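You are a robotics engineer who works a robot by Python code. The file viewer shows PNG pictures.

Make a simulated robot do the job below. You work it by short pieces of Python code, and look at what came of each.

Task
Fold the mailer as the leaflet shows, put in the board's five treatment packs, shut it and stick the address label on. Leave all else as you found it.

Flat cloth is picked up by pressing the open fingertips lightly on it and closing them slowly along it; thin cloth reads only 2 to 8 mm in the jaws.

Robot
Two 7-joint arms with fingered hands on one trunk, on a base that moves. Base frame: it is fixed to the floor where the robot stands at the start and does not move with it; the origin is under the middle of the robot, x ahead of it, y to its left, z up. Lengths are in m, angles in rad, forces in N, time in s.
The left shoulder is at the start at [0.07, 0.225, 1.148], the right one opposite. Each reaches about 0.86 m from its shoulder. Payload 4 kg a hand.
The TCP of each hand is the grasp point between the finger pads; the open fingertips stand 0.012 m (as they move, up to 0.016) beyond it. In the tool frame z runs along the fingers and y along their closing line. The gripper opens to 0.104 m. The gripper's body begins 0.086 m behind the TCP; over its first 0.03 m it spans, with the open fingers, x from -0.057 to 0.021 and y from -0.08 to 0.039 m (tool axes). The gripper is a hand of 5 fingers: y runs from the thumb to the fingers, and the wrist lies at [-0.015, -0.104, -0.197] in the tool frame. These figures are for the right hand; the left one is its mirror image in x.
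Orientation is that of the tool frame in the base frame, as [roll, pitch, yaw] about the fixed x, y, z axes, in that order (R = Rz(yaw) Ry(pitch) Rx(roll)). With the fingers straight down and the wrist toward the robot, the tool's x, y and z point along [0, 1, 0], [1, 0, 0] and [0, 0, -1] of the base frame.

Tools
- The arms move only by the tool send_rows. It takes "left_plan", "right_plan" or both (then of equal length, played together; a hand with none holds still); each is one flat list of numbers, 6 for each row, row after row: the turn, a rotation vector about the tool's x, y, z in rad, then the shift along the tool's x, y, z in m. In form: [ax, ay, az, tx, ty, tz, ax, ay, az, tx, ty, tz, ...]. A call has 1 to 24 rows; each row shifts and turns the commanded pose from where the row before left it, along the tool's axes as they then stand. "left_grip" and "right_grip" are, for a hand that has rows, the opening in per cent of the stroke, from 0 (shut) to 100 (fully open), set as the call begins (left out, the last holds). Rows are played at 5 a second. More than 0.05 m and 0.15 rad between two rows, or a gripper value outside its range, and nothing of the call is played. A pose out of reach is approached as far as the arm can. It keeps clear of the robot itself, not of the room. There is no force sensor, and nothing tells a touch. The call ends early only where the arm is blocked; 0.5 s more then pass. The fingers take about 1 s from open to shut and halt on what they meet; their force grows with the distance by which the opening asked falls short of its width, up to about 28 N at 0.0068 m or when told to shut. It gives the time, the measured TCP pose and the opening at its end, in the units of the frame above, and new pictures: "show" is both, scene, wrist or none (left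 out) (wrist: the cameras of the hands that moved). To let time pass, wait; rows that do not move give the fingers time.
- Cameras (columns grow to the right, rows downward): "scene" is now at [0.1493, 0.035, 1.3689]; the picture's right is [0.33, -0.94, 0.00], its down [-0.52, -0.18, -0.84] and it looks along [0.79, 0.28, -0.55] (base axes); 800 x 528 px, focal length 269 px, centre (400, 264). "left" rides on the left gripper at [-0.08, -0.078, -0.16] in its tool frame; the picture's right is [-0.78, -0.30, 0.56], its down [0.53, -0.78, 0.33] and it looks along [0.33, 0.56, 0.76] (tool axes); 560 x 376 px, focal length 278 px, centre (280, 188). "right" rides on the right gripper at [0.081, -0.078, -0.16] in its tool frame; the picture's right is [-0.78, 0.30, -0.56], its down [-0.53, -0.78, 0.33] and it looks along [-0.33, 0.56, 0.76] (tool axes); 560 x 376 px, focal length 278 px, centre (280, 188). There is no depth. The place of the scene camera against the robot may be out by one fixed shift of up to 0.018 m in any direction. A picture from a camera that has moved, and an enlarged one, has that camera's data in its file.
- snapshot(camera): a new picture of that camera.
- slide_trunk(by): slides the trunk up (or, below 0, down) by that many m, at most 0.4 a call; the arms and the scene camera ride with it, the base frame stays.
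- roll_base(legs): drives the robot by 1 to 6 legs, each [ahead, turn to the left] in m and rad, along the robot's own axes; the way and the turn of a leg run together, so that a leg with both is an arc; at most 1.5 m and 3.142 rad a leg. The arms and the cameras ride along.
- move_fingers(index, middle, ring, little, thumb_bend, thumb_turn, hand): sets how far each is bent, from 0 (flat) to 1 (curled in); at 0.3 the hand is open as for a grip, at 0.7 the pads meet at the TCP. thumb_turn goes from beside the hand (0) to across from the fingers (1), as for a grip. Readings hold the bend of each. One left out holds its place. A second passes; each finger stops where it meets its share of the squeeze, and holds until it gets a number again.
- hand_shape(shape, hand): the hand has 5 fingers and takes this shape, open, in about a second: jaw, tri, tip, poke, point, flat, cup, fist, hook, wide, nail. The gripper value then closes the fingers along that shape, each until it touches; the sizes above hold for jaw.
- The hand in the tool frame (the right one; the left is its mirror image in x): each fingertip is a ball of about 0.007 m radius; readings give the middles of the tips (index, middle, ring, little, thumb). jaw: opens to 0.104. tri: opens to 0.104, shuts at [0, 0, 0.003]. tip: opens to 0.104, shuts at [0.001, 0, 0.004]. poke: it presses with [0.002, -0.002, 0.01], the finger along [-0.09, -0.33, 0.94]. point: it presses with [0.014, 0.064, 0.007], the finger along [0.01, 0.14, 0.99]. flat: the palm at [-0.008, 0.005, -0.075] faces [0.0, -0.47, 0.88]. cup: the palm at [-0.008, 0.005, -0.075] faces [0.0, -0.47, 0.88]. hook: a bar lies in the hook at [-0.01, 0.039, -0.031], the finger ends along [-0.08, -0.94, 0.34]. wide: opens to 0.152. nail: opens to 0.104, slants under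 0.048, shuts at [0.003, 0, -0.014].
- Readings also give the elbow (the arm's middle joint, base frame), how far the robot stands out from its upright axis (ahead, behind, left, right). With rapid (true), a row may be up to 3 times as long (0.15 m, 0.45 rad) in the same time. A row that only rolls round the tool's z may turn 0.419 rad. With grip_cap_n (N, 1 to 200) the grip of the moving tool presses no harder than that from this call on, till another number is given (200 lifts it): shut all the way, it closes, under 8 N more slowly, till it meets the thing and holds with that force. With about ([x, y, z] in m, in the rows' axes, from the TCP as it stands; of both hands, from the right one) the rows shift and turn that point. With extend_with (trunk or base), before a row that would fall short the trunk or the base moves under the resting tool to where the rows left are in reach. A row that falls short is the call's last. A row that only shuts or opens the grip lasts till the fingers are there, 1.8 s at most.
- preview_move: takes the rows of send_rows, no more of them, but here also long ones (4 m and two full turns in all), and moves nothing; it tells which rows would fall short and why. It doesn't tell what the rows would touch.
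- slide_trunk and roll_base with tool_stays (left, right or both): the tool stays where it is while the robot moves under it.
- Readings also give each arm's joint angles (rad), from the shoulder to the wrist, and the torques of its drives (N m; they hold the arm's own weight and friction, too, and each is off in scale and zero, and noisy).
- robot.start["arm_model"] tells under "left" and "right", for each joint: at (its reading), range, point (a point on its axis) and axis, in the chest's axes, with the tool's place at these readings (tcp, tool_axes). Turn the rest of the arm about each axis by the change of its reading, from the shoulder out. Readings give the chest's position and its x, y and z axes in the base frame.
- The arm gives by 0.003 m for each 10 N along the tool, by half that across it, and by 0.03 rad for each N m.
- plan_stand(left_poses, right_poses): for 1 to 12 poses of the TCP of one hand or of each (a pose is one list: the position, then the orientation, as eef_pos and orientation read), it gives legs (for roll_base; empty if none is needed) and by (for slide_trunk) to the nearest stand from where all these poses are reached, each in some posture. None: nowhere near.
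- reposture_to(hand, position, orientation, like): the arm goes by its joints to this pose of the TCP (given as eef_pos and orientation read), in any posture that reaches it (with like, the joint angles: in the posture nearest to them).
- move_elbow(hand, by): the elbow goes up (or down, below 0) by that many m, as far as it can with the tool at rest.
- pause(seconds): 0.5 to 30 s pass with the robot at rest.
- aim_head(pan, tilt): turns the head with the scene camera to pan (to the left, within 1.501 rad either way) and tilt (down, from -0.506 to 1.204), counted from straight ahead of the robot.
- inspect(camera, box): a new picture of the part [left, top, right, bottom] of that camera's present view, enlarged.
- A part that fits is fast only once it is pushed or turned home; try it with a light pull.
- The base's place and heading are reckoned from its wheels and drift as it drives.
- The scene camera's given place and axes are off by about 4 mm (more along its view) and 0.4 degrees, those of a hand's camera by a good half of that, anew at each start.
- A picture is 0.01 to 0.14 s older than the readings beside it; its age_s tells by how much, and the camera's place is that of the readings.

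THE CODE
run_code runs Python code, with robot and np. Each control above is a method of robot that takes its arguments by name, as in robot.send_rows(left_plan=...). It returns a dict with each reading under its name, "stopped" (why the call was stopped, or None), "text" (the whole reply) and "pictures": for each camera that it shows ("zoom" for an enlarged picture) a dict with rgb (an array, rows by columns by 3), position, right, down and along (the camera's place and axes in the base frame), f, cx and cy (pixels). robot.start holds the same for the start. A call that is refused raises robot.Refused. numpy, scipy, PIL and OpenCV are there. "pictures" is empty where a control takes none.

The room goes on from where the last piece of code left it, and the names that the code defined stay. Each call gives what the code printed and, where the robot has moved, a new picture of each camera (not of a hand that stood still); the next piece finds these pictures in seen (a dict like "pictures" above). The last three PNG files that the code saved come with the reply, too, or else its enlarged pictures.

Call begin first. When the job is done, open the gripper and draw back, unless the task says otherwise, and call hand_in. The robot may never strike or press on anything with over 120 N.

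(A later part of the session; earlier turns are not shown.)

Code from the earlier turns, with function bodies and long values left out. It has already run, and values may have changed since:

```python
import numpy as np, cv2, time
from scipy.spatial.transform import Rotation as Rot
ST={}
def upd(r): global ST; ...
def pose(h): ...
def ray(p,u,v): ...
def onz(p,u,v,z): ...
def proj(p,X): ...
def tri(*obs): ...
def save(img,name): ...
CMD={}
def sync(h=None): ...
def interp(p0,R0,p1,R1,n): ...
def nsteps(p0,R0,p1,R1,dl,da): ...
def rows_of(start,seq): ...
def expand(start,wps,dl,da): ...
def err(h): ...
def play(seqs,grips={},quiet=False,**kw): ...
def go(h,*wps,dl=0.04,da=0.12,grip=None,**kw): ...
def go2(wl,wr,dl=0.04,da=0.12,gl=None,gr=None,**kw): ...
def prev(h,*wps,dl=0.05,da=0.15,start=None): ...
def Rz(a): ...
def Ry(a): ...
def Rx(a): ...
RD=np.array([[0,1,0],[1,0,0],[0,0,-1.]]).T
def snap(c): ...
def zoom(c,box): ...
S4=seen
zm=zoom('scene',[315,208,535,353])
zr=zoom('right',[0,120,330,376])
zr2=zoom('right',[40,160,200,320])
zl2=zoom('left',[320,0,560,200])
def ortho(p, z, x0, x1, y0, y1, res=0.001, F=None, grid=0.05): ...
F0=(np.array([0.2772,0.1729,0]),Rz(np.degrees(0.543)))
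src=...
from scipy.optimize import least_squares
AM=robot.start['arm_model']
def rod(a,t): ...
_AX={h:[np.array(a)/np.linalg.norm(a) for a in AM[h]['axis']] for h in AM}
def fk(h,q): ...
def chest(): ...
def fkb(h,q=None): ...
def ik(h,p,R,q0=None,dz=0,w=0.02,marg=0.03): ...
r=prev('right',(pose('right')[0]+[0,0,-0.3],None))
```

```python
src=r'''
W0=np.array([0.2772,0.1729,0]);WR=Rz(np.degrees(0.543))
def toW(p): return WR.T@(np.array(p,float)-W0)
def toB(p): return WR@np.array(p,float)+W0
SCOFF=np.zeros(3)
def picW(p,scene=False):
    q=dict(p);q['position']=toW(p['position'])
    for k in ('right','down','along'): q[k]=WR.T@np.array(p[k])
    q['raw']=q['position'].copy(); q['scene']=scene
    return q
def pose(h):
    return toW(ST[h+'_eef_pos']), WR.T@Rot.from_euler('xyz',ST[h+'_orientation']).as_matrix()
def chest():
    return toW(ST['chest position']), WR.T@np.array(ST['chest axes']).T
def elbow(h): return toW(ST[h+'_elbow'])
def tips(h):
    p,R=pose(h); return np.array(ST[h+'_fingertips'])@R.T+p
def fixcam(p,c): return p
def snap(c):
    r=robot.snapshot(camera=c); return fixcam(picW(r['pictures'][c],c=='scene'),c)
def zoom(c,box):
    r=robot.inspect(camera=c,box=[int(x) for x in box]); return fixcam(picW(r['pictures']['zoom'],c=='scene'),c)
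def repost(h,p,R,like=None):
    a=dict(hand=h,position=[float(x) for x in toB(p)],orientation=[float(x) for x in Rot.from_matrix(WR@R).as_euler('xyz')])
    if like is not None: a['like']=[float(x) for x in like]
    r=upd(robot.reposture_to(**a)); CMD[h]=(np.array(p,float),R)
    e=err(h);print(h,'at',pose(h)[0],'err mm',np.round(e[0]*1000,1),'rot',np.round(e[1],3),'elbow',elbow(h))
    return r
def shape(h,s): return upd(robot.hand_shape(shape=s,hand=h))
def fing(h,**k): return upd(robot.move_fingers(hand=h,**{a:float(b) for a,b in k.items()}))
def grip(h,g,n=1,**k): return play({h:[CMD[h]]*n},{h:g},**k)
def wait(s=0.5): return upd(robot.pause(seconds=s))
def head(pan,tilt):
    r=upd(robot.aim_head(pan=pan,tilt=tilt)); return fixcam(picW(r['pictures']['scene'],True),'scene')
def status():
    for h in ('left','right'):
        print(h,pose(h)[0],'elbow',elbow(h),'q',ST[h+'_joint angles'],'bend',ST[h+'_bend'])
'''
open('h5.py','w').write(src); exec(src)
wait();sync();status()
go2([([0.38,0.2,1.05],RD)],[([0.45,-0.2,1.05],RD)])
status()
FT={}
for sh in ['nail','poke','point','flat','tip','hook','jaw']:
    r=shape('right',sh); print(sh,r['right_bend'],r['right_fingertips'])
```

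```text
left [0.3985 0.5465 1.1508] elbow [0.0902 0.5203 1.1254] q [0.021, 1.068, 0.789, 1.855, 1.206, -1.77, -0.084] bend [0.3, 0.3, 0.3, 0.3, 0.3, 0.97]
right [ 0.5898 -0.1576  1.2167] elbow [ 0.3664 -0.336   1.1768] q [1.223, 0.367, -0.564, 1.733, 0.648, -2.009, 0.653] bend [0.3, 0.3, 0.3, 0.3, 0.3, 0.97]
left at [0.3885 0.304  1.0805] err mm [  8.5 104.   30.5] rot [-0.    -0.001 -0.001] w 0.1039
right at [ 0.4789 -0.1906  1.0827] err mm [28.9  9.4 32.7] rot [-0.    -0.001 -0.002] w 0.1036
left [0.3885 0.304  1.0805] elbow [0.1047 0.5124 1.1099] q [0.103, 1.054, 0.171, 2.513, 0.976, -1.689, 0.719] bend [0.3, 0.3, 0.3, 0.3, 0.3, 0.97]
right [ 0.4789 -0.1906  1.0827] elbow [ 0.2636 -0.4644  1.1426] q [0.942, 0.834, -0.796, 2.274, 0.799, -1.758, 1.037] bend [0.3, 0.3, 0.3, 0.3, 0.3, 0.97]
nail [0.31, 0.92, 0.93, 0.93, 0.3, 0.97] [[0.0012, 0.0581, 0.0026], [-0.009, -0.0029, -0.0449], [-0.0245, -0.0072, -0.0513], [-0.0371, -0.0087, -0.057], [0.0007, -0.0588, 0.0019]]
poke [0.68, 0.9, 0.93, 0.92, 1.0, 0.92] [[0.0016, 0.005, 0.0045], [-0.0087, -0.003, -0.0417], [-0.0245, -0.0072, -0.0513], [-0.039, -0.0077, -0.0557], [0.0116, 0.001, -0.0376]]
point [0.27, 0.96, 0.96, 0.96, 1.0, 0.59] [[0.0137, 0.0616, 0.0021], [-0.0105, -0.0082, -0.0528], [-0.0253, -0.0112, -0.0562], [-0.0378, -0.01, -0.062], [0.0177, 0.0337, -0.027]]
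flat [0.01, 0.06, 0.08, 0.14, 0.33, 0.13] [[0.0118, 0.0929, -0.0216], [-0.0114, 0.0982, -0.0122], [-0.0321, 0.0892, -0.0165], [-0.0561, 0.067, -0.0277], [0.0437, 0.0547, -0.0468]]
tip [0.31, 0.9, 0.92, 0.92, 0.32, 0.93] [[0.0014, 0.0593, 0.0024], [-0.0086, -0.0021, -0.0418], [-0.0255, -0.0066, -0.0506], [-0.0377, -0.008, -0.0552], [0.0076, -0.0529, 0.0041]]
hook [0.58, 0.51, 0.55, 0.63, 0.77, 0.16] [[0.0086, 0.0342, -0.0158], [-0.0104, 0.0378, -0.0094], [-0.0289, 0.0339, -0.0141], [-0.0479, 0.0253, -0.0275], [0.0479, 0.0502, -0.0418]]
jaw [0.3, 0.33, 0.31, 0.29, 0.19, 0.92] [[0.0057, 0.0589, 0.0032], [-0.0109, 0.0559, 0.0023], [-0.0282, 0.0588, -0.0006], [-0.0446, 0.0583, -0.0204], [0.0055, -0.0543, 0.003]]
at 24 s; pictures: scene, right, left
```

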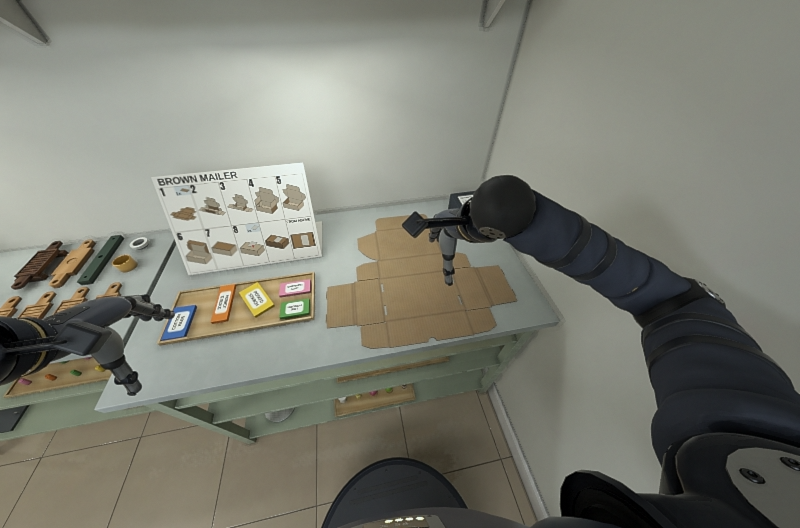

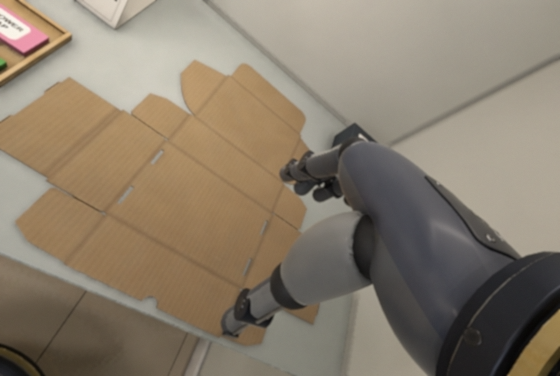

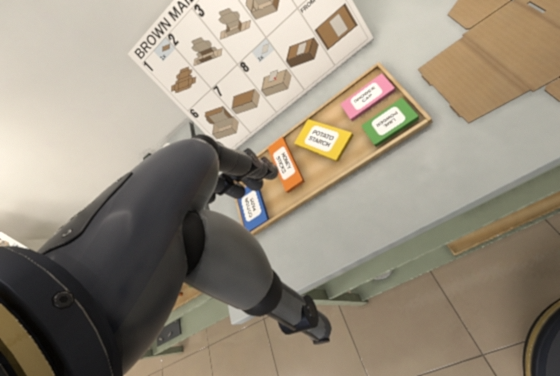

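```python
print([k for k in ST.keys()])
print({k:v for k,v in ST.items() if k not in robot.start})
sync()
for h,p in (('left',[0.5,0.15,0.95]),('right',[0.55,-0.2,0.95])):
    print(ik(h,p,RD)[:3], ik(h,p,RD)[3][3])
r=prev('left',([0.38,0.2,1.05],RD)); print(r['text'])
```

```text
['stopped', 'text', 'clock', 'left_eef_pos', 'left_orientation', 'left_gripper_width', 'left_shape', 'left_bend', 'left_fingertips', 'left_joint angles', 'left_joint torques', 'left_elbow', 'right_eef_pos', 'right_orientation', 'right_gripper_width', 'right_shape', 'right_bend', 'right_fingertips', 'right_joint angles', 'right_joint torques', 'right_elbow', 'trunk travel left (down, up)', 'robot x, y, heading', 'stands out', 'chest position', 'chest axes', 'head pan, tilt', 'arm_model', "left joints allow a turn about the tool's z of", 'left hand out of reach, approached as far as the arm can', "right joints allow a turn about the tool's z of"]
{"left joints allow a turn about the tool's z of": [4.014, 0.0], 'left hand out of reach, approached as far as the arm can': 'row 8 (row 8: joint 4 at its end (1 is at the shoulder); short by 0.037 m and 0.0 rad)', "right joints allow a turn about the tool's z of": [1.745, -4.014]}
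(array([ 0.4225,  0.4819, -0.5825,  2.1018,  0.2585, -1.6352,  0.7173]), np.float64(2.1757585656997936e-05), np.float64(0.0001572265629497114)) [0.2063 0.3653 1.0038]
(array([ 0.7677,  0.7822, -0.9378,  1.9348,  0.5516, -1.3596,  0.9313]), np.float64(1.0448269887773954e-05), np.float64(4.519463397787492e-05)) [ 0.2468 -0.4491  1.1   ]
left hand would fall short: row 1 (row 1: joint 4 at its end (1 is at the shoulder); short by 0.106 m and 0.0 rad; the last pose is in reach with the trunk moved by 0.1 m; with extend_with the robot looks for a place from which the rows are in reach)
left fingertips at the last pose, as now bent (base frame): [[0.552, 0.565, 1.046], [0.544, 0.58, 1.045], [0.536, 0.595, 1.049], [0.526, 0.607, 1.068], [0.449, 0.51, 1.047]]
at 24 s; pictures: scene
```

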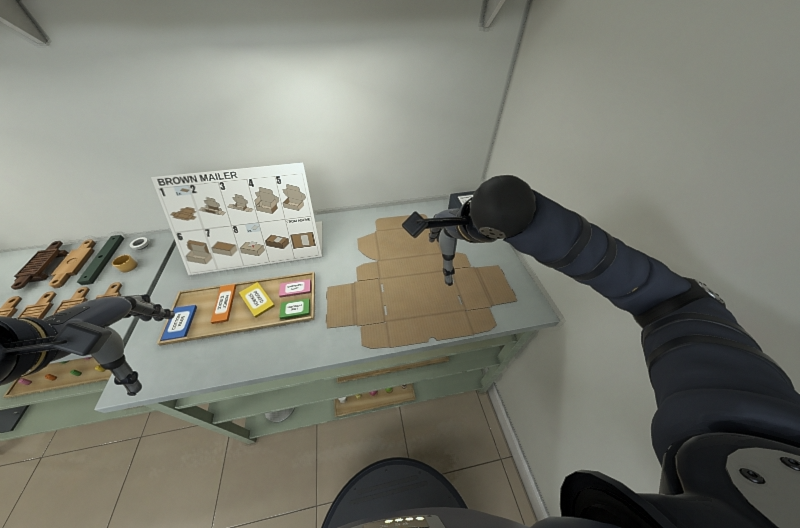

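```python
src=r'''
STD=set(robot.start.keys())
def odd(r):
    return {k:v for k,v in r.items() if k not in STD and 'allow a turn' not in k}
class Short(Exception): pass
def play(seqs,grips={},quiet=False,chunk=24,soft=False,**kw):
    n=max(len(s) for s in seqs.values())
    seqs={h:s+[s[-1]]*(n-len(s)) for h,s in seqs.items()}
    r=None
    for i in range(0,n,chunk):
        a={}
        for h,s in seqs.items():
            a[h+'_plan']=rows_of(CMD[h],s[i:i+chunk])
            if i==0 and grips.get(h) is not None: a[h+'_grip']=float(grips[h])
        r=robot.send_rows(**a,**kw);upd(r)
        for h,s in seqs.items(): CMD[h]=s[i:i+chunk][-1]
        o=odd(r)
        if o: print('NOTE',o)
        if r['stopped'] or any('reach' in k or 'short' in k for k in o):
            for h in seqs:
                print(h,'wanted',CMD[h][0],'is',pose(h)[0],'elbow',elbow(h),ST[h+'_joint angles']); sync(h)
            if soft: return r
            raise Short()
    if not quiet:
        for h in seqs:
            e=err(h);print(h,'at',pose(h)[0],'err mm',np.round(e[0]*1000,1),'rot',np.round(e[1],3),'w',ST[h+'_gripper_width'],'elb',np.round(elbow(h),2))
    return r
def melbow(h,by):
    r=upd(robot.move_elbow(hand=h,by=by)); print(h,'elbow',elbow(h),ST[h+'_joint angles'],odd(r)); return r
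'''
open('h6.py','w').write(src); exec(src)
go2([([0.5,0.15,0.95],RD)],[([0.55,-0.2,0.95],RD)])
melbow('right',-0.1)
status()
C1={c:snap(c) for c in ('scene','left','right')}
```

```text
left at [0.4982 0.1512 0.9485] err mm [-1.8  1.2 -1.5] rot [ 0.002  0.001 -0.001] w 0.1039 elb [0.21 0.39 1.02]
right at [ 0.5471 -0.2001  0.9512] err mm [-2.9 -0.1  1.2] rot [-0.    -0.    -0.002] w 0.104 elb [ 0.25 -0.45  1.1 ]
right elbow [ 0.2123 -0.3645  1.0002] [0.438, 0.443, -0.412, 1.941, 0.307, -1.559, 0.517] {}
left [0.4978 0.1511 0.9485] elbow [0.2134 0.3867 1.0203] q [0.478, 0.557, -0.67, 2.107, 0.311, -1.607, 0.808] bend [0.3, 0.3, 0.3, 0.3, 0.3, 0.97]
right [ 0.5467 -0.2003  0.9509] elbow [ 0.2123 -0.3645  1.0002] q [0.438, 0.443, -0.412, 1.941, 0.307, -1.559, 0.517] bend [0.3, 0.3, 0.3, 0.33, 0.3, 0.97]
at 27 s; pictures: scene, right, left
```

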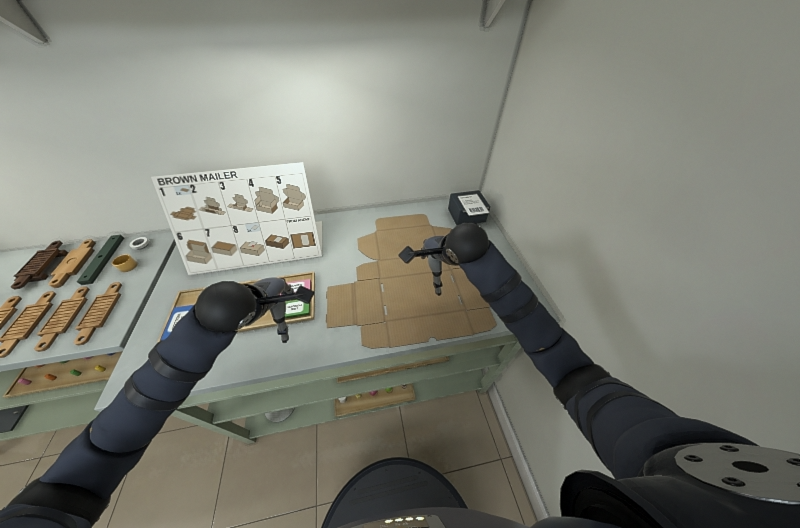

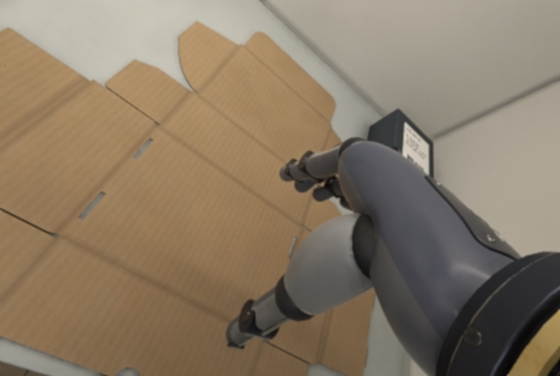

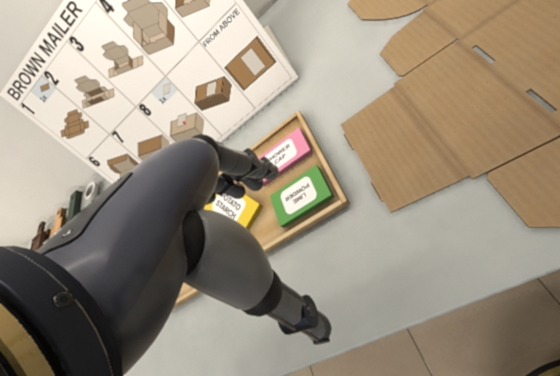

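```python
L,Rr=C1['left'],C1['right']
for a,b in [((484,54),(144.5,147.5)),((543.5,101),(92,205)),((341,124),(7,27))]:
    print(tri((L,*a),(Rr,*b)))
zm=zoom('scene',[315,208,535,353])
ims=[ortho(p,0.753,0.42,0.95,-0.3,0.2,res=0.001) for p in (L,Rr,zm)]
save(np.hstack(ims),'a.png')
```

```text
(array([ 0.6343, -0.0817,  0.8027]), [0.0001, 0.0001])
(array([ 0.5518, -0.078 ,  0.8045]), [0.0003, 0.0003])
(array([0.6681, 0.0823, 0.8054]), [0.0016, 0.0016])
at 27 s; pictures: a.png
```

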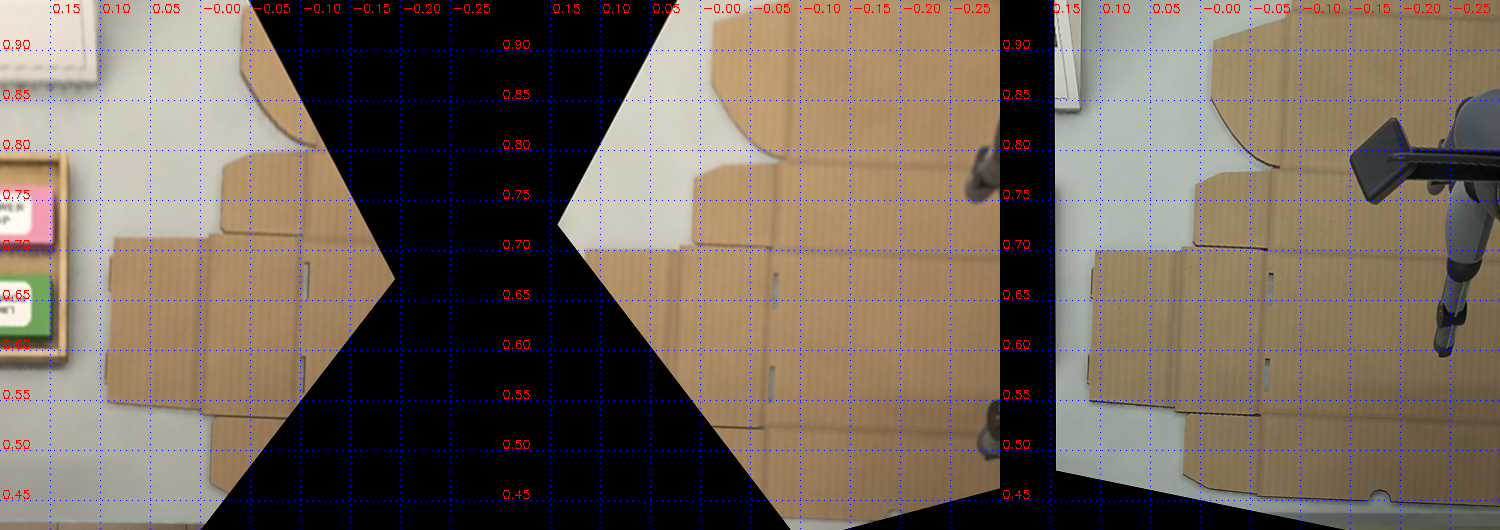

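```python
VW=[('left',C1['left']),('right',C1['right']),('scene',zm)]
def both():
    wait(0.5)
    VW.append(('left',snap('left')));VW.append(('right',snap('right')))
go2([([0.52,0.05,0.98],Rz(-25)@RD)],[([0.55,-0.27,0.97],RD)]); both()
go2([([0.62,0.03,1.02],Rz(-40)@RD)],[([0.62,-0.28,1.05],Rz(20)@RD)]); both()
go2([([0.47,0.05,0.93],Rz(-10)@RD)],[([0.47,-0.3,0.93],Rz(-10)@RD)]); both()
go2([([0.45,0.25,0.95],RD)],[([0.42,-0.3,0.95],RD)]); both()
p=head(-0.35,1.0); VW.append(('scene',zoom('scene',[270,150,520,315])))
p=head(0.0,0.9); VW.append(('scene',zoom('scene',[360,190,610,355])))
ims=[ortho(p,0.803,0.40,1.0,-0.5,0.2,res=0.002,grid=0.1) for c,p in VW]
ims+= [ims[0]*0]*(15-len(ims))
save(np.vstack([np.hstack(ims[i:i+5]) for i in (0,5,10)]),'a.png')
```

```text
left at [0.5191 0.0498 0.9777] err mm [-0.9 -0.2 -2.3] rot [ 0.001  0.005 -0.   ] w 0.1039 elb [0.28 0.33 1.03]
right at [ 0.5479 -0.2706  0.971 ] err mm [-2.1 -0.6  1. ] rot [ 0.001  0.001 -0.001] w 0.104 elb [ 0.2  -0.4   1.02]
left at [0.619  0.0313 1.0189] err mm [-1.   1.3 -1.1] rot [-0.004  0.003 -0.005] w 0.1039 elb [0.34 0.3  1.09]
right at [ 0.6193 -0.2817  1.0488] err mm [-0.7 -1.7 -1.2] rot [-0.002 -0.001  0.001] w 0.104 elb [ 0.28 -0.4   1.08]
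left at [0.4688 0.0512 0.9283] err mm [-1.2  1.2 -1.7] rot [ 0.001  0.005 -0.004] w 0.1039 elb [0.23 0.33 1.  ]
right at [ 0.4679 -0.3012  0.9307] err mm [-2.1 -1.2  0.7] rot [0.002 0.    0.002] w 0.104 elb [ 0.1  -0.42  1.  ]
left at [0.4464 0.2499 0.9481] err mm [-3.6 -0.1 -1.9] rot [ 0.001  0.008 -0.001] w 0.1039 elb [0.13 0.48 1.07]
right at [ 0.4199 -0.3004  0.9502] err mm [-0.1 -0.4  0.2] rot [0.001 0.001 0.004] w 0.104 elb [ 0.06 -0.45  1.03]
at 38 s; pictures: scene, right, left, a.png
```

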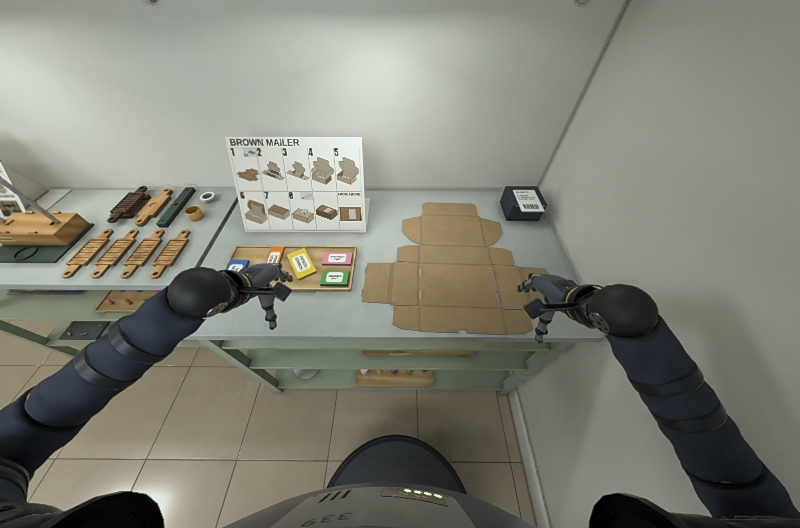

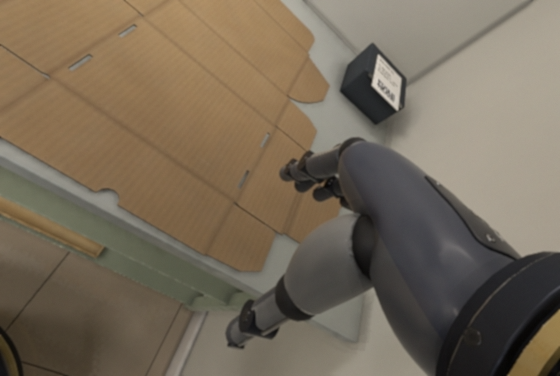

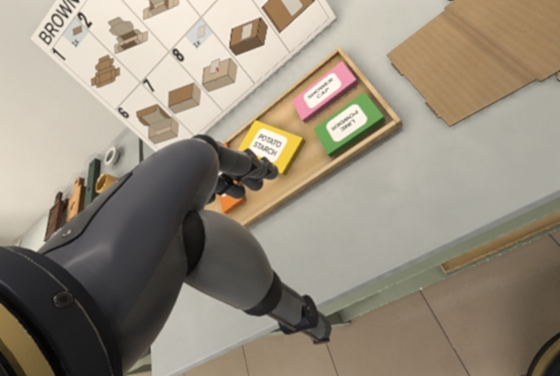

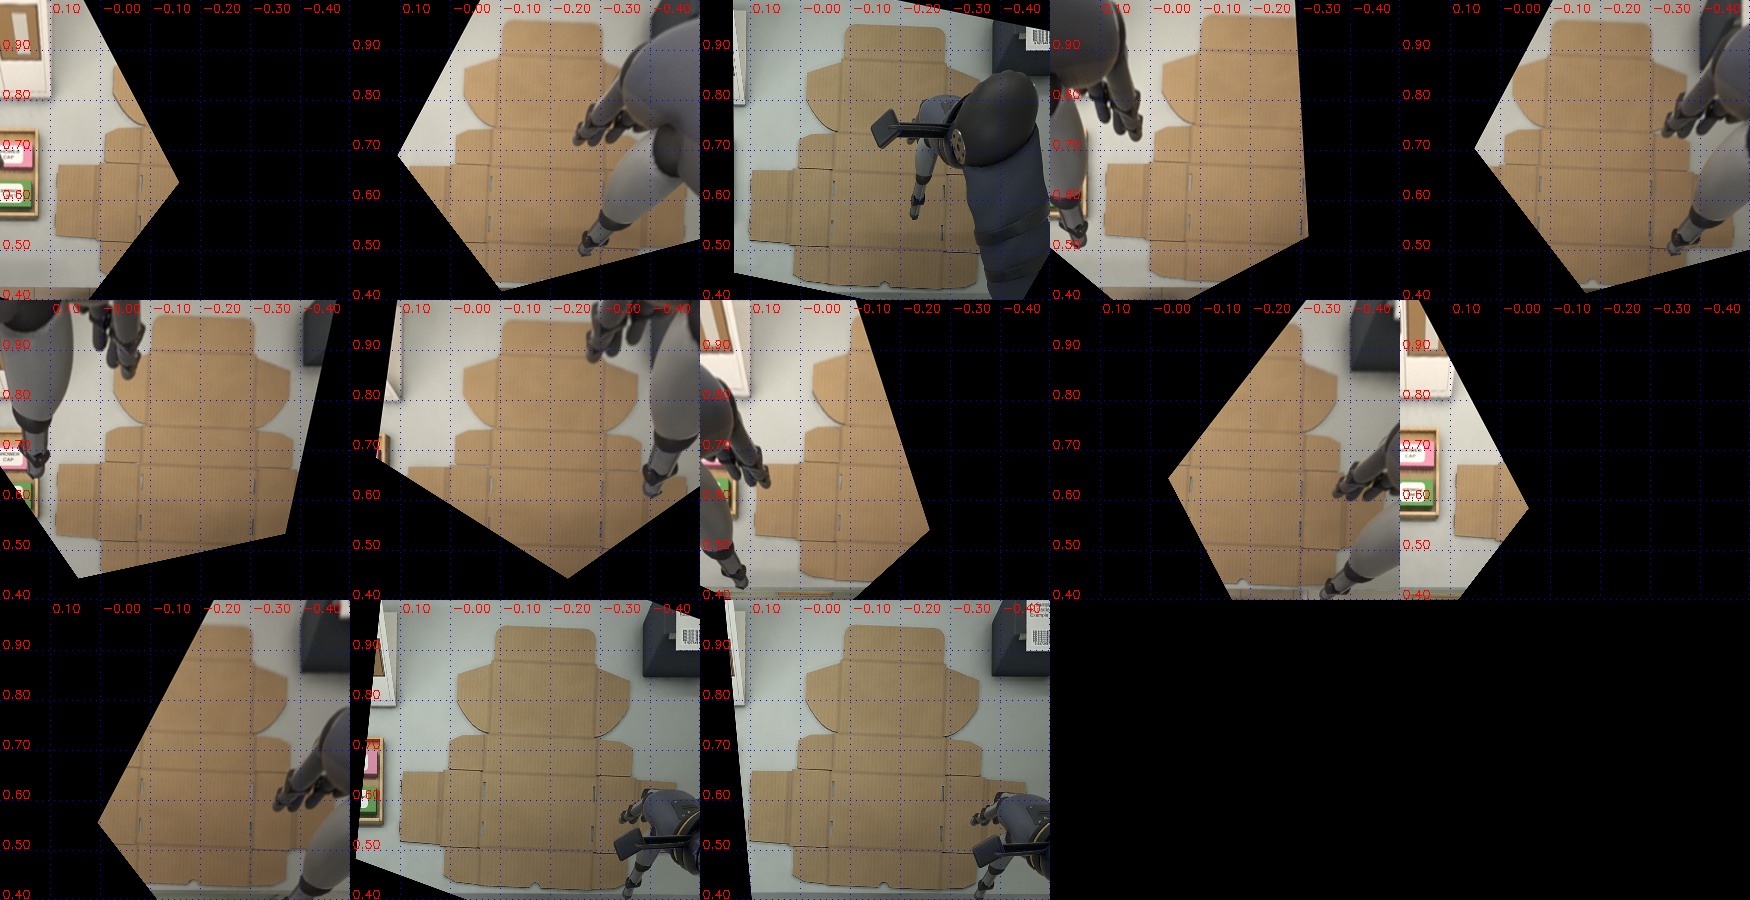

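```python
ref=VW[-1][1]
im=ortho(ref,0.803,0.40,1.0,-0.5,0.15,res=0.0006,grid=0.05); save(im,'a.png')
im=ortho(VW[5][1],0.803,0.40,1.0,-0.5,0.15,res=0.0006,grid=0.05); save(im,'b.png')
```

```text
at 38 s; pictures: a.png, b.png
```

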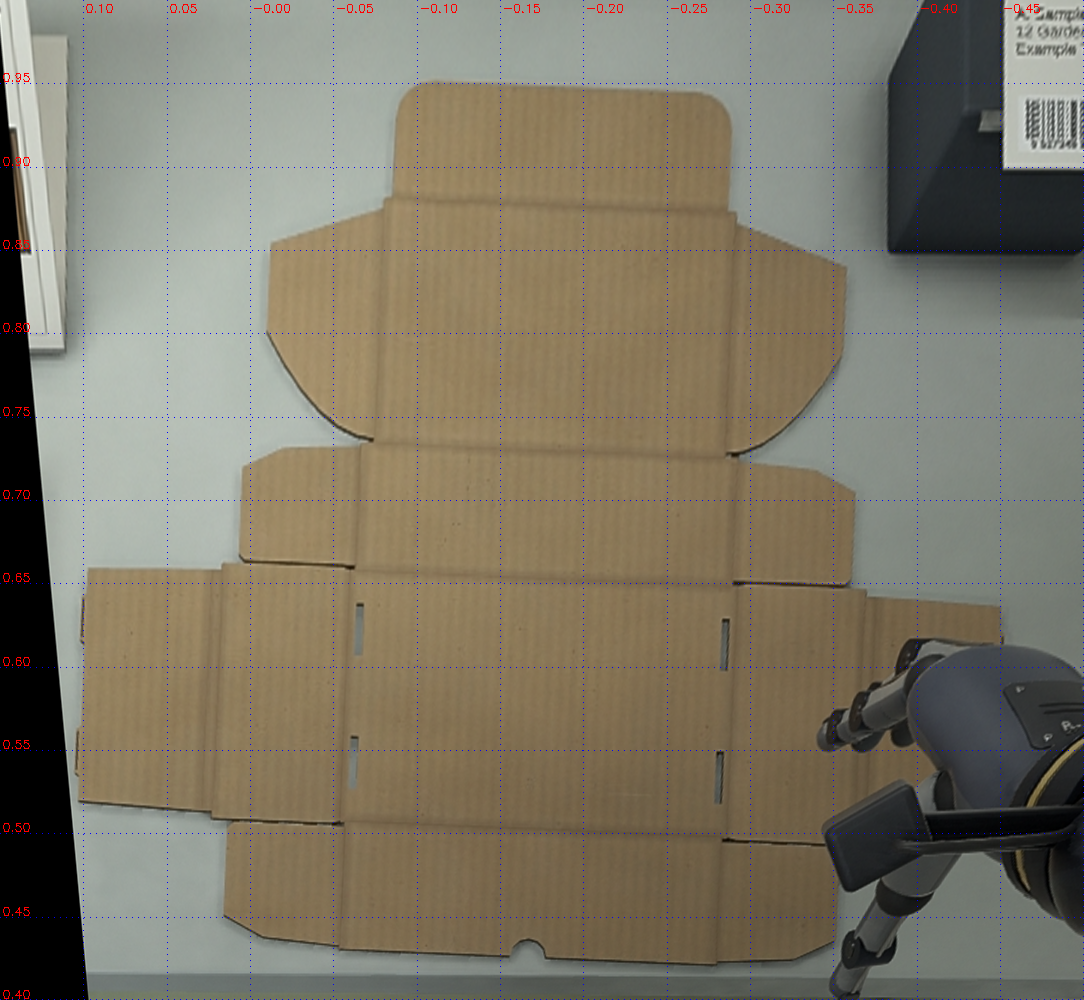

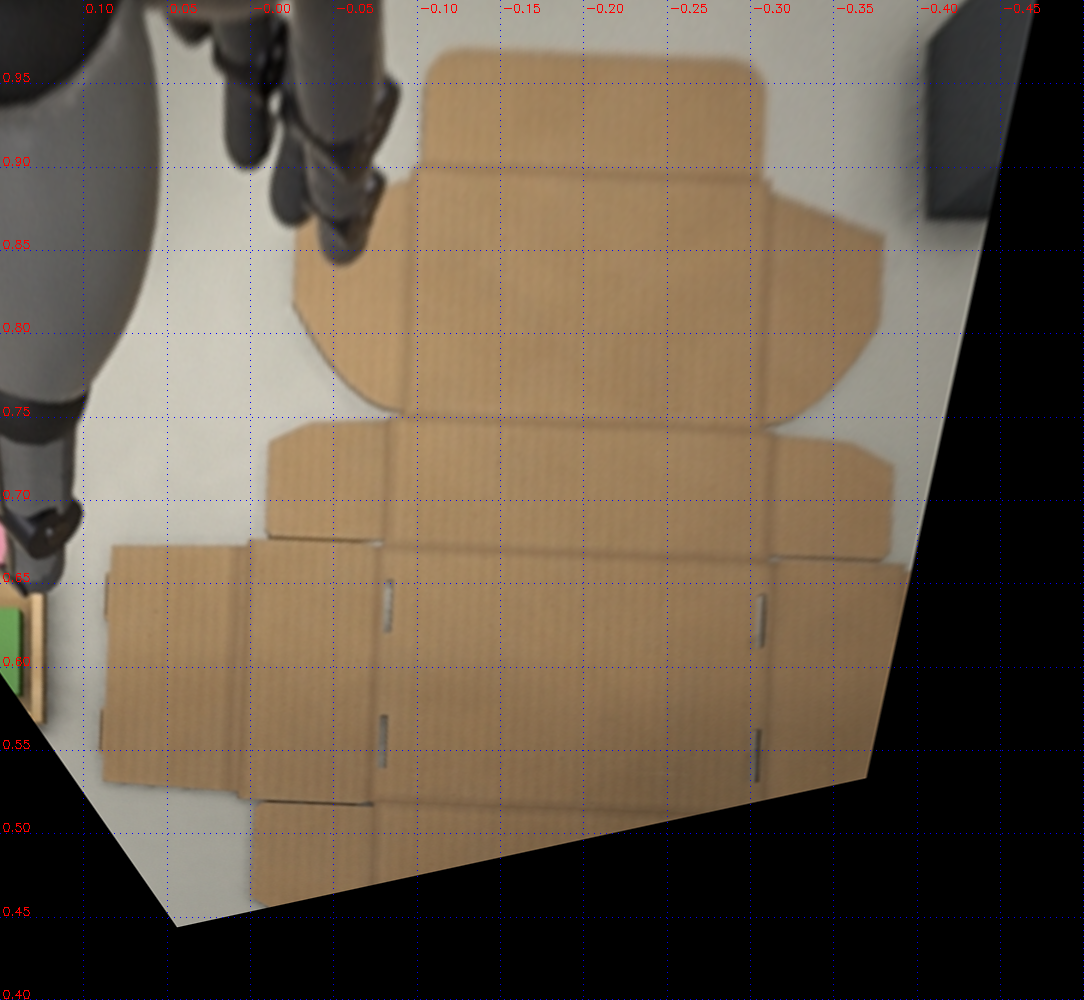

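```python
px=[(88,569),(79,801),(222,563),(243,466),(280,448),(271,243),(385,200),(410,86),(722,98),(736,214),(846,267),(735,456),(855,491),(820,470),(866,590),(1000,606),(360,630),(354,762),(725,645),(719,777),(224,914),(262,936),(528,945),(795,959),(835,940),(372,441),(228,822)]
LM=np.array([[1.0-v*0.0006,0.15-u*0.0006,0.803] for u,v in px])
def feat(im):
    im=cv2.GaussianBlur(im.astype(np.float32),(0,0),1.2)+1
    return ((im[...,0]-im[...,2])/(im.sum(-1))).astype(np.float32)
def patch(p,X,h,res=0.0005):
    return ortho(p,X[2],X[0]-h,X[0]+h-1e-9,X[1]-h,X[1]+h-1e-9,res=res,grid=0)
def match(p,Xp,pref,Xr,h=0.018,s=0.012,res=0.0005):
    T=patch(pref,Xr,h); I=patch(p,Xp,h+s)
    if (I.sum(-1)==0).mean()>0.15: return None
    m=cv2.matchTemplate(feat(I),feat(T),cv2.TM_CCOEFF_NORMED)
    _,mx,_,(u,v)=cv2.minMaxLoc(m)
    if mx<0.85 or min(u,v)==0 or u==m.shape[1]-1 or v==m.shape[0]-1: return None
    return Xp+np.array([s-v*res,s-u*res,0]),mx
OBS=[]
for i,(c,p) in enumerate(VW):
    off=np.zeros(3) if c=='scene' else np.array([0.012,-0.018,0])
    n=0
    for j,X in enumerate(LM):
        m=match(p,X+off,ref,X)
        if m is not None: OBS.append((i,j,proj(p,m[0]))); n+=1
    print(i,c,n)
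def corr(p,par,shift=None):
    M=np.array([p['right'],p['down'],p['along']]).T
    q=dict(p);q['position']=p['raw']+M@par[3:6]
    if shift is not None: q['position']=q['position']+shift
    M=M@Rot.from_rotvec(par[:3]).as_matrix()
    q['right'],q['down'],q['along']=M.T
    return q
def unpack(x): return {'left':x[0:6],'right':x[6:12],'scene':x[12:18]},x[18:21],x[21],x[22:22+2*len(LM)].reshape(-1,2),x[22+2*len(LM):].reshape(-1,6)
def res(x,full=False):
    cp,sh,z,lm,pv=unpack(x)
    ps=[corr(p,cp[c]+pv[i],sh if c=='scene' else None) for i,(c,p) in enumerate(VW)]
    out=[]
    for i,j,uv in OBS:
        X=np.r_[lm[j],z];p=ps[i]
        out.append((proj(p,X)-uv)/p['f']*np.linalg.norm(X-p['position'])/0.0007)
    out=np.array(out)
    if full: return out*0.7
    pr=[cp['left']/np.r_[[0.004]*3,[0.0025]*3],cp['right']/np.r_[[0.004]*3,[0.0025]*3],cp['scene']/np.r_[[0.007]*3,[0.004]*2,0.006],sh/0.012,(pv/np.r_[[0.0015]*3,[0.0006]*3]).ravel(),(lm-LM[:,:2]).ravel()/0.1]
    return np.concatenate([out.ravel()]+pr)
x0=np.r_[np.zeros(21),0.803,LM[:,:2].ravel(),np.zeros(6*len(VW))]
t=time.time();s=least_squares(res,x0,loss='soft_l1',x_scale=0.003,max_nfev=25);print(time.time()-t)
cp,sh,z,lm,pv=unpack(s.x);print(cp,sh,z);e=res(s.x,True);print(np.sqrt((e**2).mean()),np.abs(e).max())
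print(pv*1000)
```

```text
0 left 7
1 right 12
2 scene 20
3 left 14
4 right 17
5 left 19
6 right 17
7 left 12
8 right 12
9 left 2
10 right 13
11 scene 27
12 scene 26
16.161999225616455
{'left': array([-0.0037,  0.0029, -0.0006,  0.0018,  0.0038, -0.0008]), 'right': array([ 0.0011,  0.0005, -0.0008, -0.0044, -0.0004, -0.0028]), 'scene': array([-0.005 , -0.0025, -0.0034,  0.0022, -0.0002, -0.0036])} [ 0.0099 -0.0114  0.0019] 0.804251046569783
0.612043259556853 4.058812933127077
[[-0.6428 -2.6227 -0.708  -0.8134  0.089   0.2072]
 [-0.1702 -0.6328 -1.0191 -0.1428  0.684  -1.1231]
 [-0.6133  0.0433  0.3659 -0.0476  0.1519 -0.1096]
 [ 0.2156  1.9223 -0.1527  0.7854 -0.2312  0.0192]
 [-1.1845  0.6864 -0.43    0.2576  0.7307  0.0295]
 [-0.7434  1.4302  0.9829  1.8364  0.906  -0.3262]
 [ 0.8586 -0.5967  1.1745 -1.4749 -1.2589  3.0526]
 [-0.2155 -0.6747  0.4888 -0.6636  0.1583  0.1957]
 [-0.1438  0.2942 -0.2854  0.0511  0.1847 -0.3446]
 [ 1.1569  0.0812 -0.5993  0.3173 -0.6108 -0.1613]
 [ 0.68    0.3183  0.5551  0.3601 -2.7928  0.1166]
 [ 0.5378 -0.0832 -0.3141 -0.0548 -0.2011 -0.1362]
 [-0.1243 -0.0303 -0.1597  0.1492  0.0372  0.213 ]]
at 38 s; pictures: none, as the robot has not moved
```

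```python
CP={k:v.copy() for k,v in cp.items()};SH=sh.copy()
def fixcam(p,c):
    return corr(p,CP[c],chest()[1]@SH if c=='scene' else None)
def pics(): return {c:fixcam(picW(p,c=='scene'),c) for c,p in seen.items()}
refc=fixcam(ref,'scene')
a=lm[16]-lm[18]; b=lm[17]-lm[19]; ang=np.degrees(np.arctan2(-(a[0]+b[0]),a[1]+b[1])); ctr=lm[16:20].mean(0)
print(ang,ctr)
FB=(np.r_[ctr,0],Rz(ang))
loc=(np.c_[lm,np.zeros(len(lm))]-FB[0])@FB[1]
for p_,l in zip(px,loc): print(p_,(l[:2]*1000).round(1))
save(ortho(refc,0.804,-0.17,0.39,-0.29,0.29,res=0.0005,F=FB,grid=0.025),'a.png')
save(ortho(snap('scene'),0.801,0.35,1.15,-0.7,0.7,res=0.0012,grid=0.1),'b.png')
```

```text
-2.150986277350032 [ 0.5841 -0.1861]
(88, 569) [ 68.9 274.8]
(79, 801) [-70.1 274.4]
(222, 563) [ 76. 194.]
(243, 466) [134.5 184.1]
(280, 448) [146.  162.6]
(271, 243) [268.2 172.9]
(385, 200) [296.6 105.5]
(410, 86) [365.2  93.5]
(722, 98) [365.6 -93.7]
(736, 214) [ 297.  -104.9]
(846, 267) [ 268.3 -172.1]
(735, 456) [ 152.8 -108.6]
(855, 491) [ 134.8 -183.8]
(820, 470) [ 146.6 -162.1]
(866, 590) [  76.  -192.5]
(1000, 606) [  70.2 -273.9]
(360, 630) [ 39.8 109.8]
(354, 762) [-39.8 110. ]
(725, 645) [  39.7 -110. ]
(719, 777) [ -39.7 -109.9]
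(224, 914) [-134.3  184.3]
(262, 936) [-146.7  160.5]
(528, 945) [-145.     0.7]
(795, 959) [-146.8 -159.9]
(835, 940) [-134.2 -183.6]
(372, 441) [152.9 106.6]
(228, 822) [-78.9 184.1]
at 38 s; pictures: a.png, b.png
```

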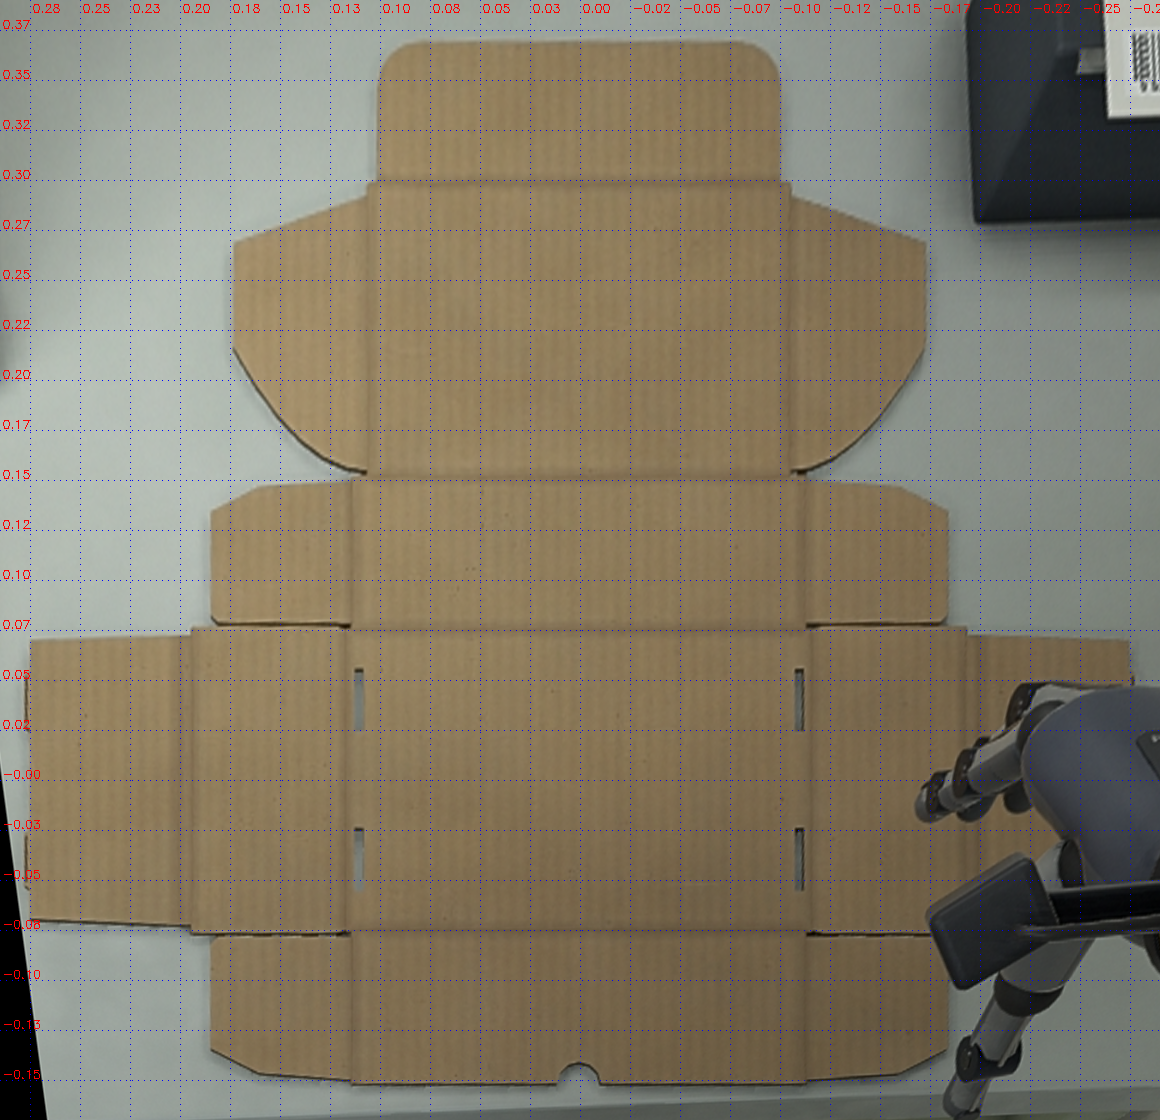

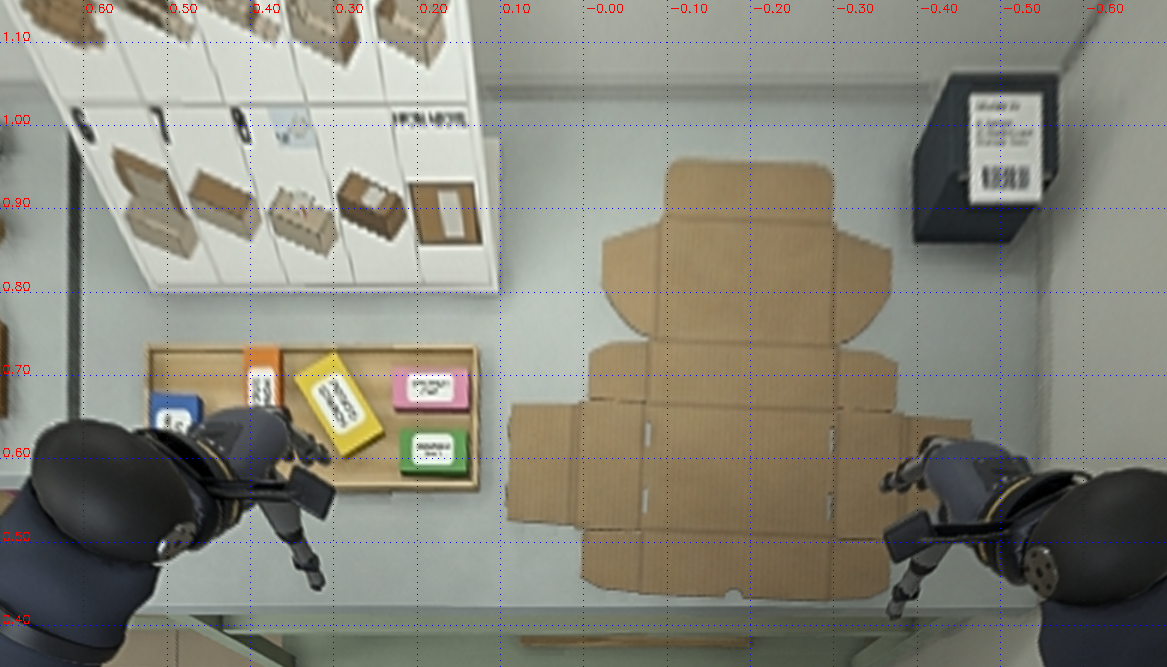

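```python
go('left',([0.5,0.1,1.0],Rz(-60)@Rx(-0)@RD))
go('right',([0.5,-0.17,0.97],Rz(0)@RD))
shape('right','nail')
for g in (100,70,46,30,15,0):
    grip('right',g,n=3,quiet=True); print(g,ST['right_gripper_width'],ST['right_bend'],ST['right_fingertips'][0],ST['right_fingertips'][4])
grip('right',40,n=4)
```

```text
left at [0.4977 0.0995 0.9984] err mm [-2.3 -0.5 -1.6] rot [-0.003  0.006 -0.003] w 0.1039 elb [0.26 0.41 1.08]
right at [ 0.4979 -0.1702  0.9698] err mm [-2.1 -0.2 -0.2] rot [0.001 0.002 0.004] w 0.104 elb [ 0.2  -0.36  1.  ]
100 0.0985 [0.31, 0.93, 0.95, 0.96, 0.3, 0.97] [0.0001, 0.0581, 0.0013] [0.0001, -0.0602, 0.0014]
70 0.0741 [0.41, 0.93, 0.95, 0.96, 0.44, 1.0] [-0.0001, 0.0427, 0.0037] [-0.0001, -0.0432, 0.0028]
46 0.0478 [0.6, 0.93, 0.95, 0.96, 0.39, 1.0] [0.0011, 0.0312, -0.0141] [0.001, -0.0324, -0.014]
30 0.0297 [0.7, 0.93, 0.95, 0.96, 0.5, 1.0] [0.0019, 0.0222, -0.0127] [0.0017, -0.0229, -0.0152]
15 0.016 [0.73, 0.93, 0.95, 0.96, 0.5, 1.0] [0.0024, 0.0146, -0.0137] [0.0031, -0.0144, -0.0154]
0 0.0 [0.77, 0.97, 0.99, 1.0, 0.52, 1.0] [0.0049, 0.0041, -0.0137] [0.0026, -0.0063, -0.015]
right at [ 0.4983 -0.1702  0.9695] err mm [-1.7 -0.2 -0.5] rot [0.001 0.001 0.004] w 0.0417 elb [ 0.2  -0.36  0.99]
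at 54 s; pictures: scene, right, left
```

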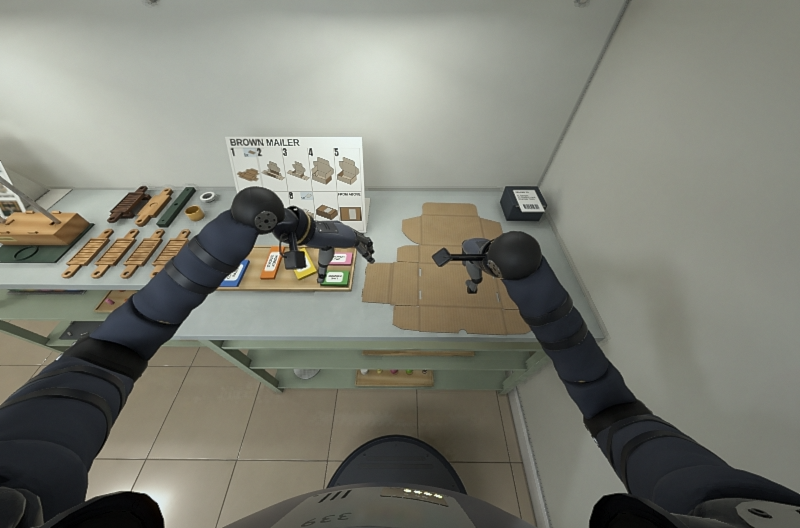

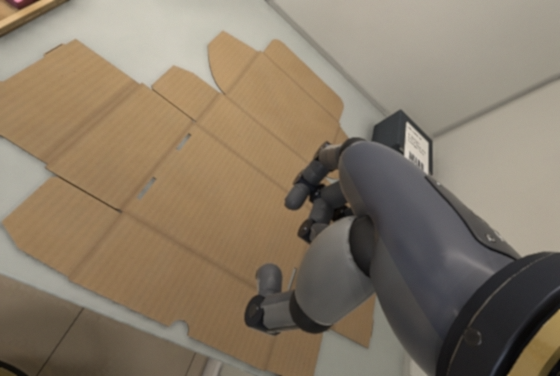

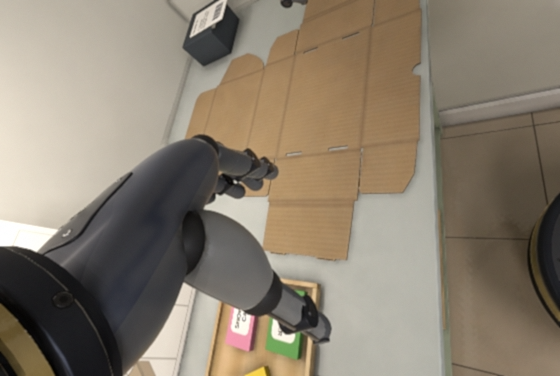

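```python
go2([([0.5,0.06,0.90],Rz(-60)@Ry(-30)@RD)],[([0.5,-0.17,0.87],RD)])
p=snap('left'); uv=proj(p,pose('right')[0]+[0,0,0.04]); print(uv)
z=zoom('left',[uv[0]-75,uv[1]-50,uv[0]+75,uv[1]+50]); save(z['rgb'],'a.png')
z=zoom('right',[220,130,360,350]); save(z['rgb'],'b.png')
```

```text
left at [0.4983 0.0604 0.8986] err mm [-1.7  0.4 -1.4] rot [ 0.003  0.009 -0.001] w 0.1039 elb [0.16 0.41 1.01]
right at [ 0.4982 -0.1703  0.871 ] err mm [-1.8 -0.3  1. ] rot [0.001 0.002 0.004] w 0.0417 elb [ 0.15 -0.36  0.98]
[355.1306  66.563 ]
at 56 s; pictures: scene, right, left, a.png, b.png
```

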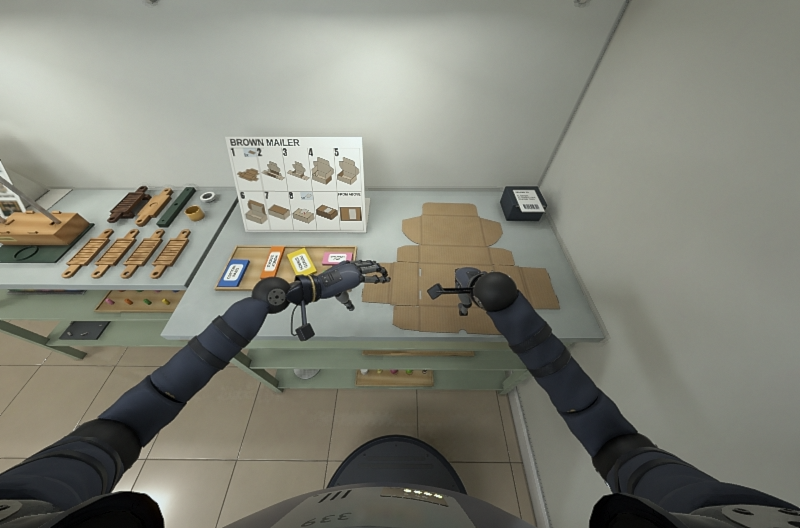

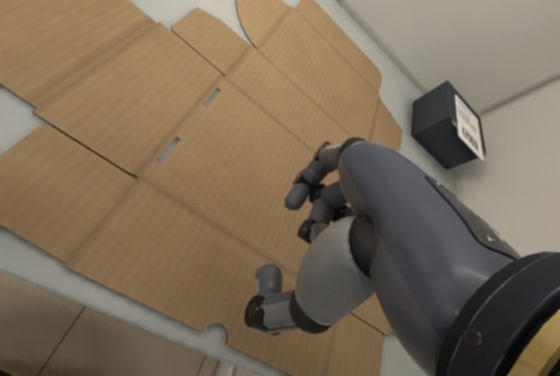

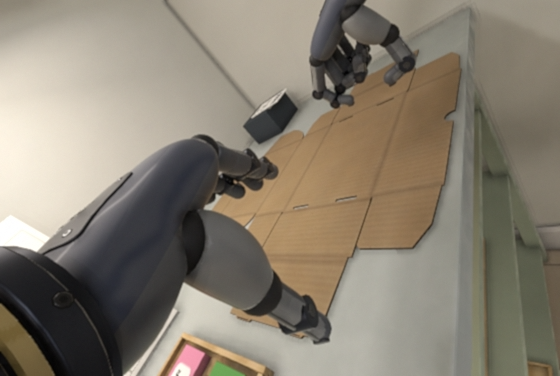

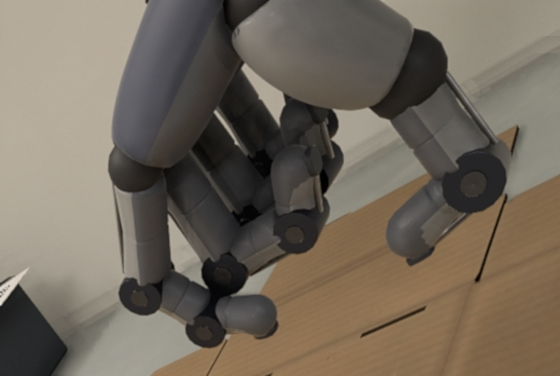

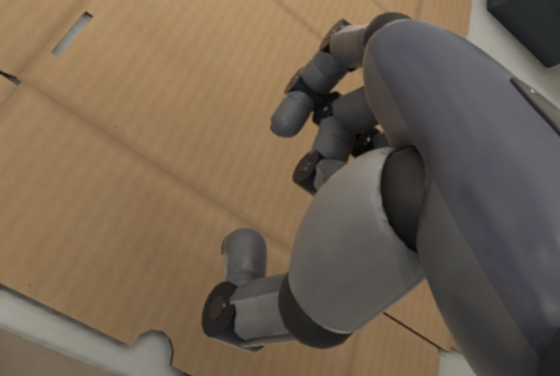

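```python
def B2W(x,y,z=0.0): return FB[1]@np.array([x,y,0])+FB[0]+[0,0,ZT+z]
ZT=0.8042
go('right',([0.47,-0.32,0.92],RD))
RL=Rz(-70)@RD
go('left',(B2W(-0.01,0.06,0.07),RL),grip=60)
go('left',(B2W(-0.01,0.06,0.022),RL),dl=0.02)
for dz in (0.016,0.014,0.012,0.010):
    go('left',(B2W(-0.01,0.06,dz),RL),quiet=True)
    print(dz,np.round(err('left')[0]*1000,1),np.round(err('left')[1],3),'tips',np.round((tips('left')[:,2]-0.007-ZT)*1000,1),ST['left_joint torques'])
```

```text
right at [ 0.4683 -0.3199  0.9216] err mm [-1.7  0.1  1.6] rot [0.003 0.001 0.004] w 0.0417 elb [ 0.09 -0.46  1.04]
left at [ 0.5746 -0.1269  0.8725] err mm [-1.8 -1.2 -1.7] rot [-0.004  0.003 -0.004] w 0.0626 elb [0.33 0.19 1.07]
left at [ 0.5754 -0.1269  0.8245] err mm [-0.9 -1.1 -1.7] rot [-0.004  0.003 -0.004] w 0.0626 elb [0.34 0.19 1.08]
0.016 [-1.9  0.1 -1.8] [-0.002  0.004 -0.004] tips [ 3.5  3.1  7.3 18.9  4. ] [16.63, -1.05, 3.97, 4.07, 0.31, 0.59, 0.0]
0.014 [-1.5  0.1 -0.3] [-0.004  0.003 -0.004] tips [ 3.1  2.7  6.9 18.4  3.4] [16.67, -1.71, 4.17, 3.65, 0.4, 0.67, -0.08]
0.012 [-1.9 -1.8 -1.2] [-0.005  0.003 -0.004] tips [ 0.3 -0.2  4.  15.6  0.5] [16.03, -1.5, 4.18, 3.94, 0.26, 0.6, -0.03]
0.01 [-1.7 -1.5  0.5] [-0.004  0.001 -0.004] tips [-0.1 -0.5  3.8 15.4  0.2] [14.53, -0.89, 3.4, 2.41, -0.07, 0.37, -0.17]
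at 63 s; pictures: scene, right, left
```

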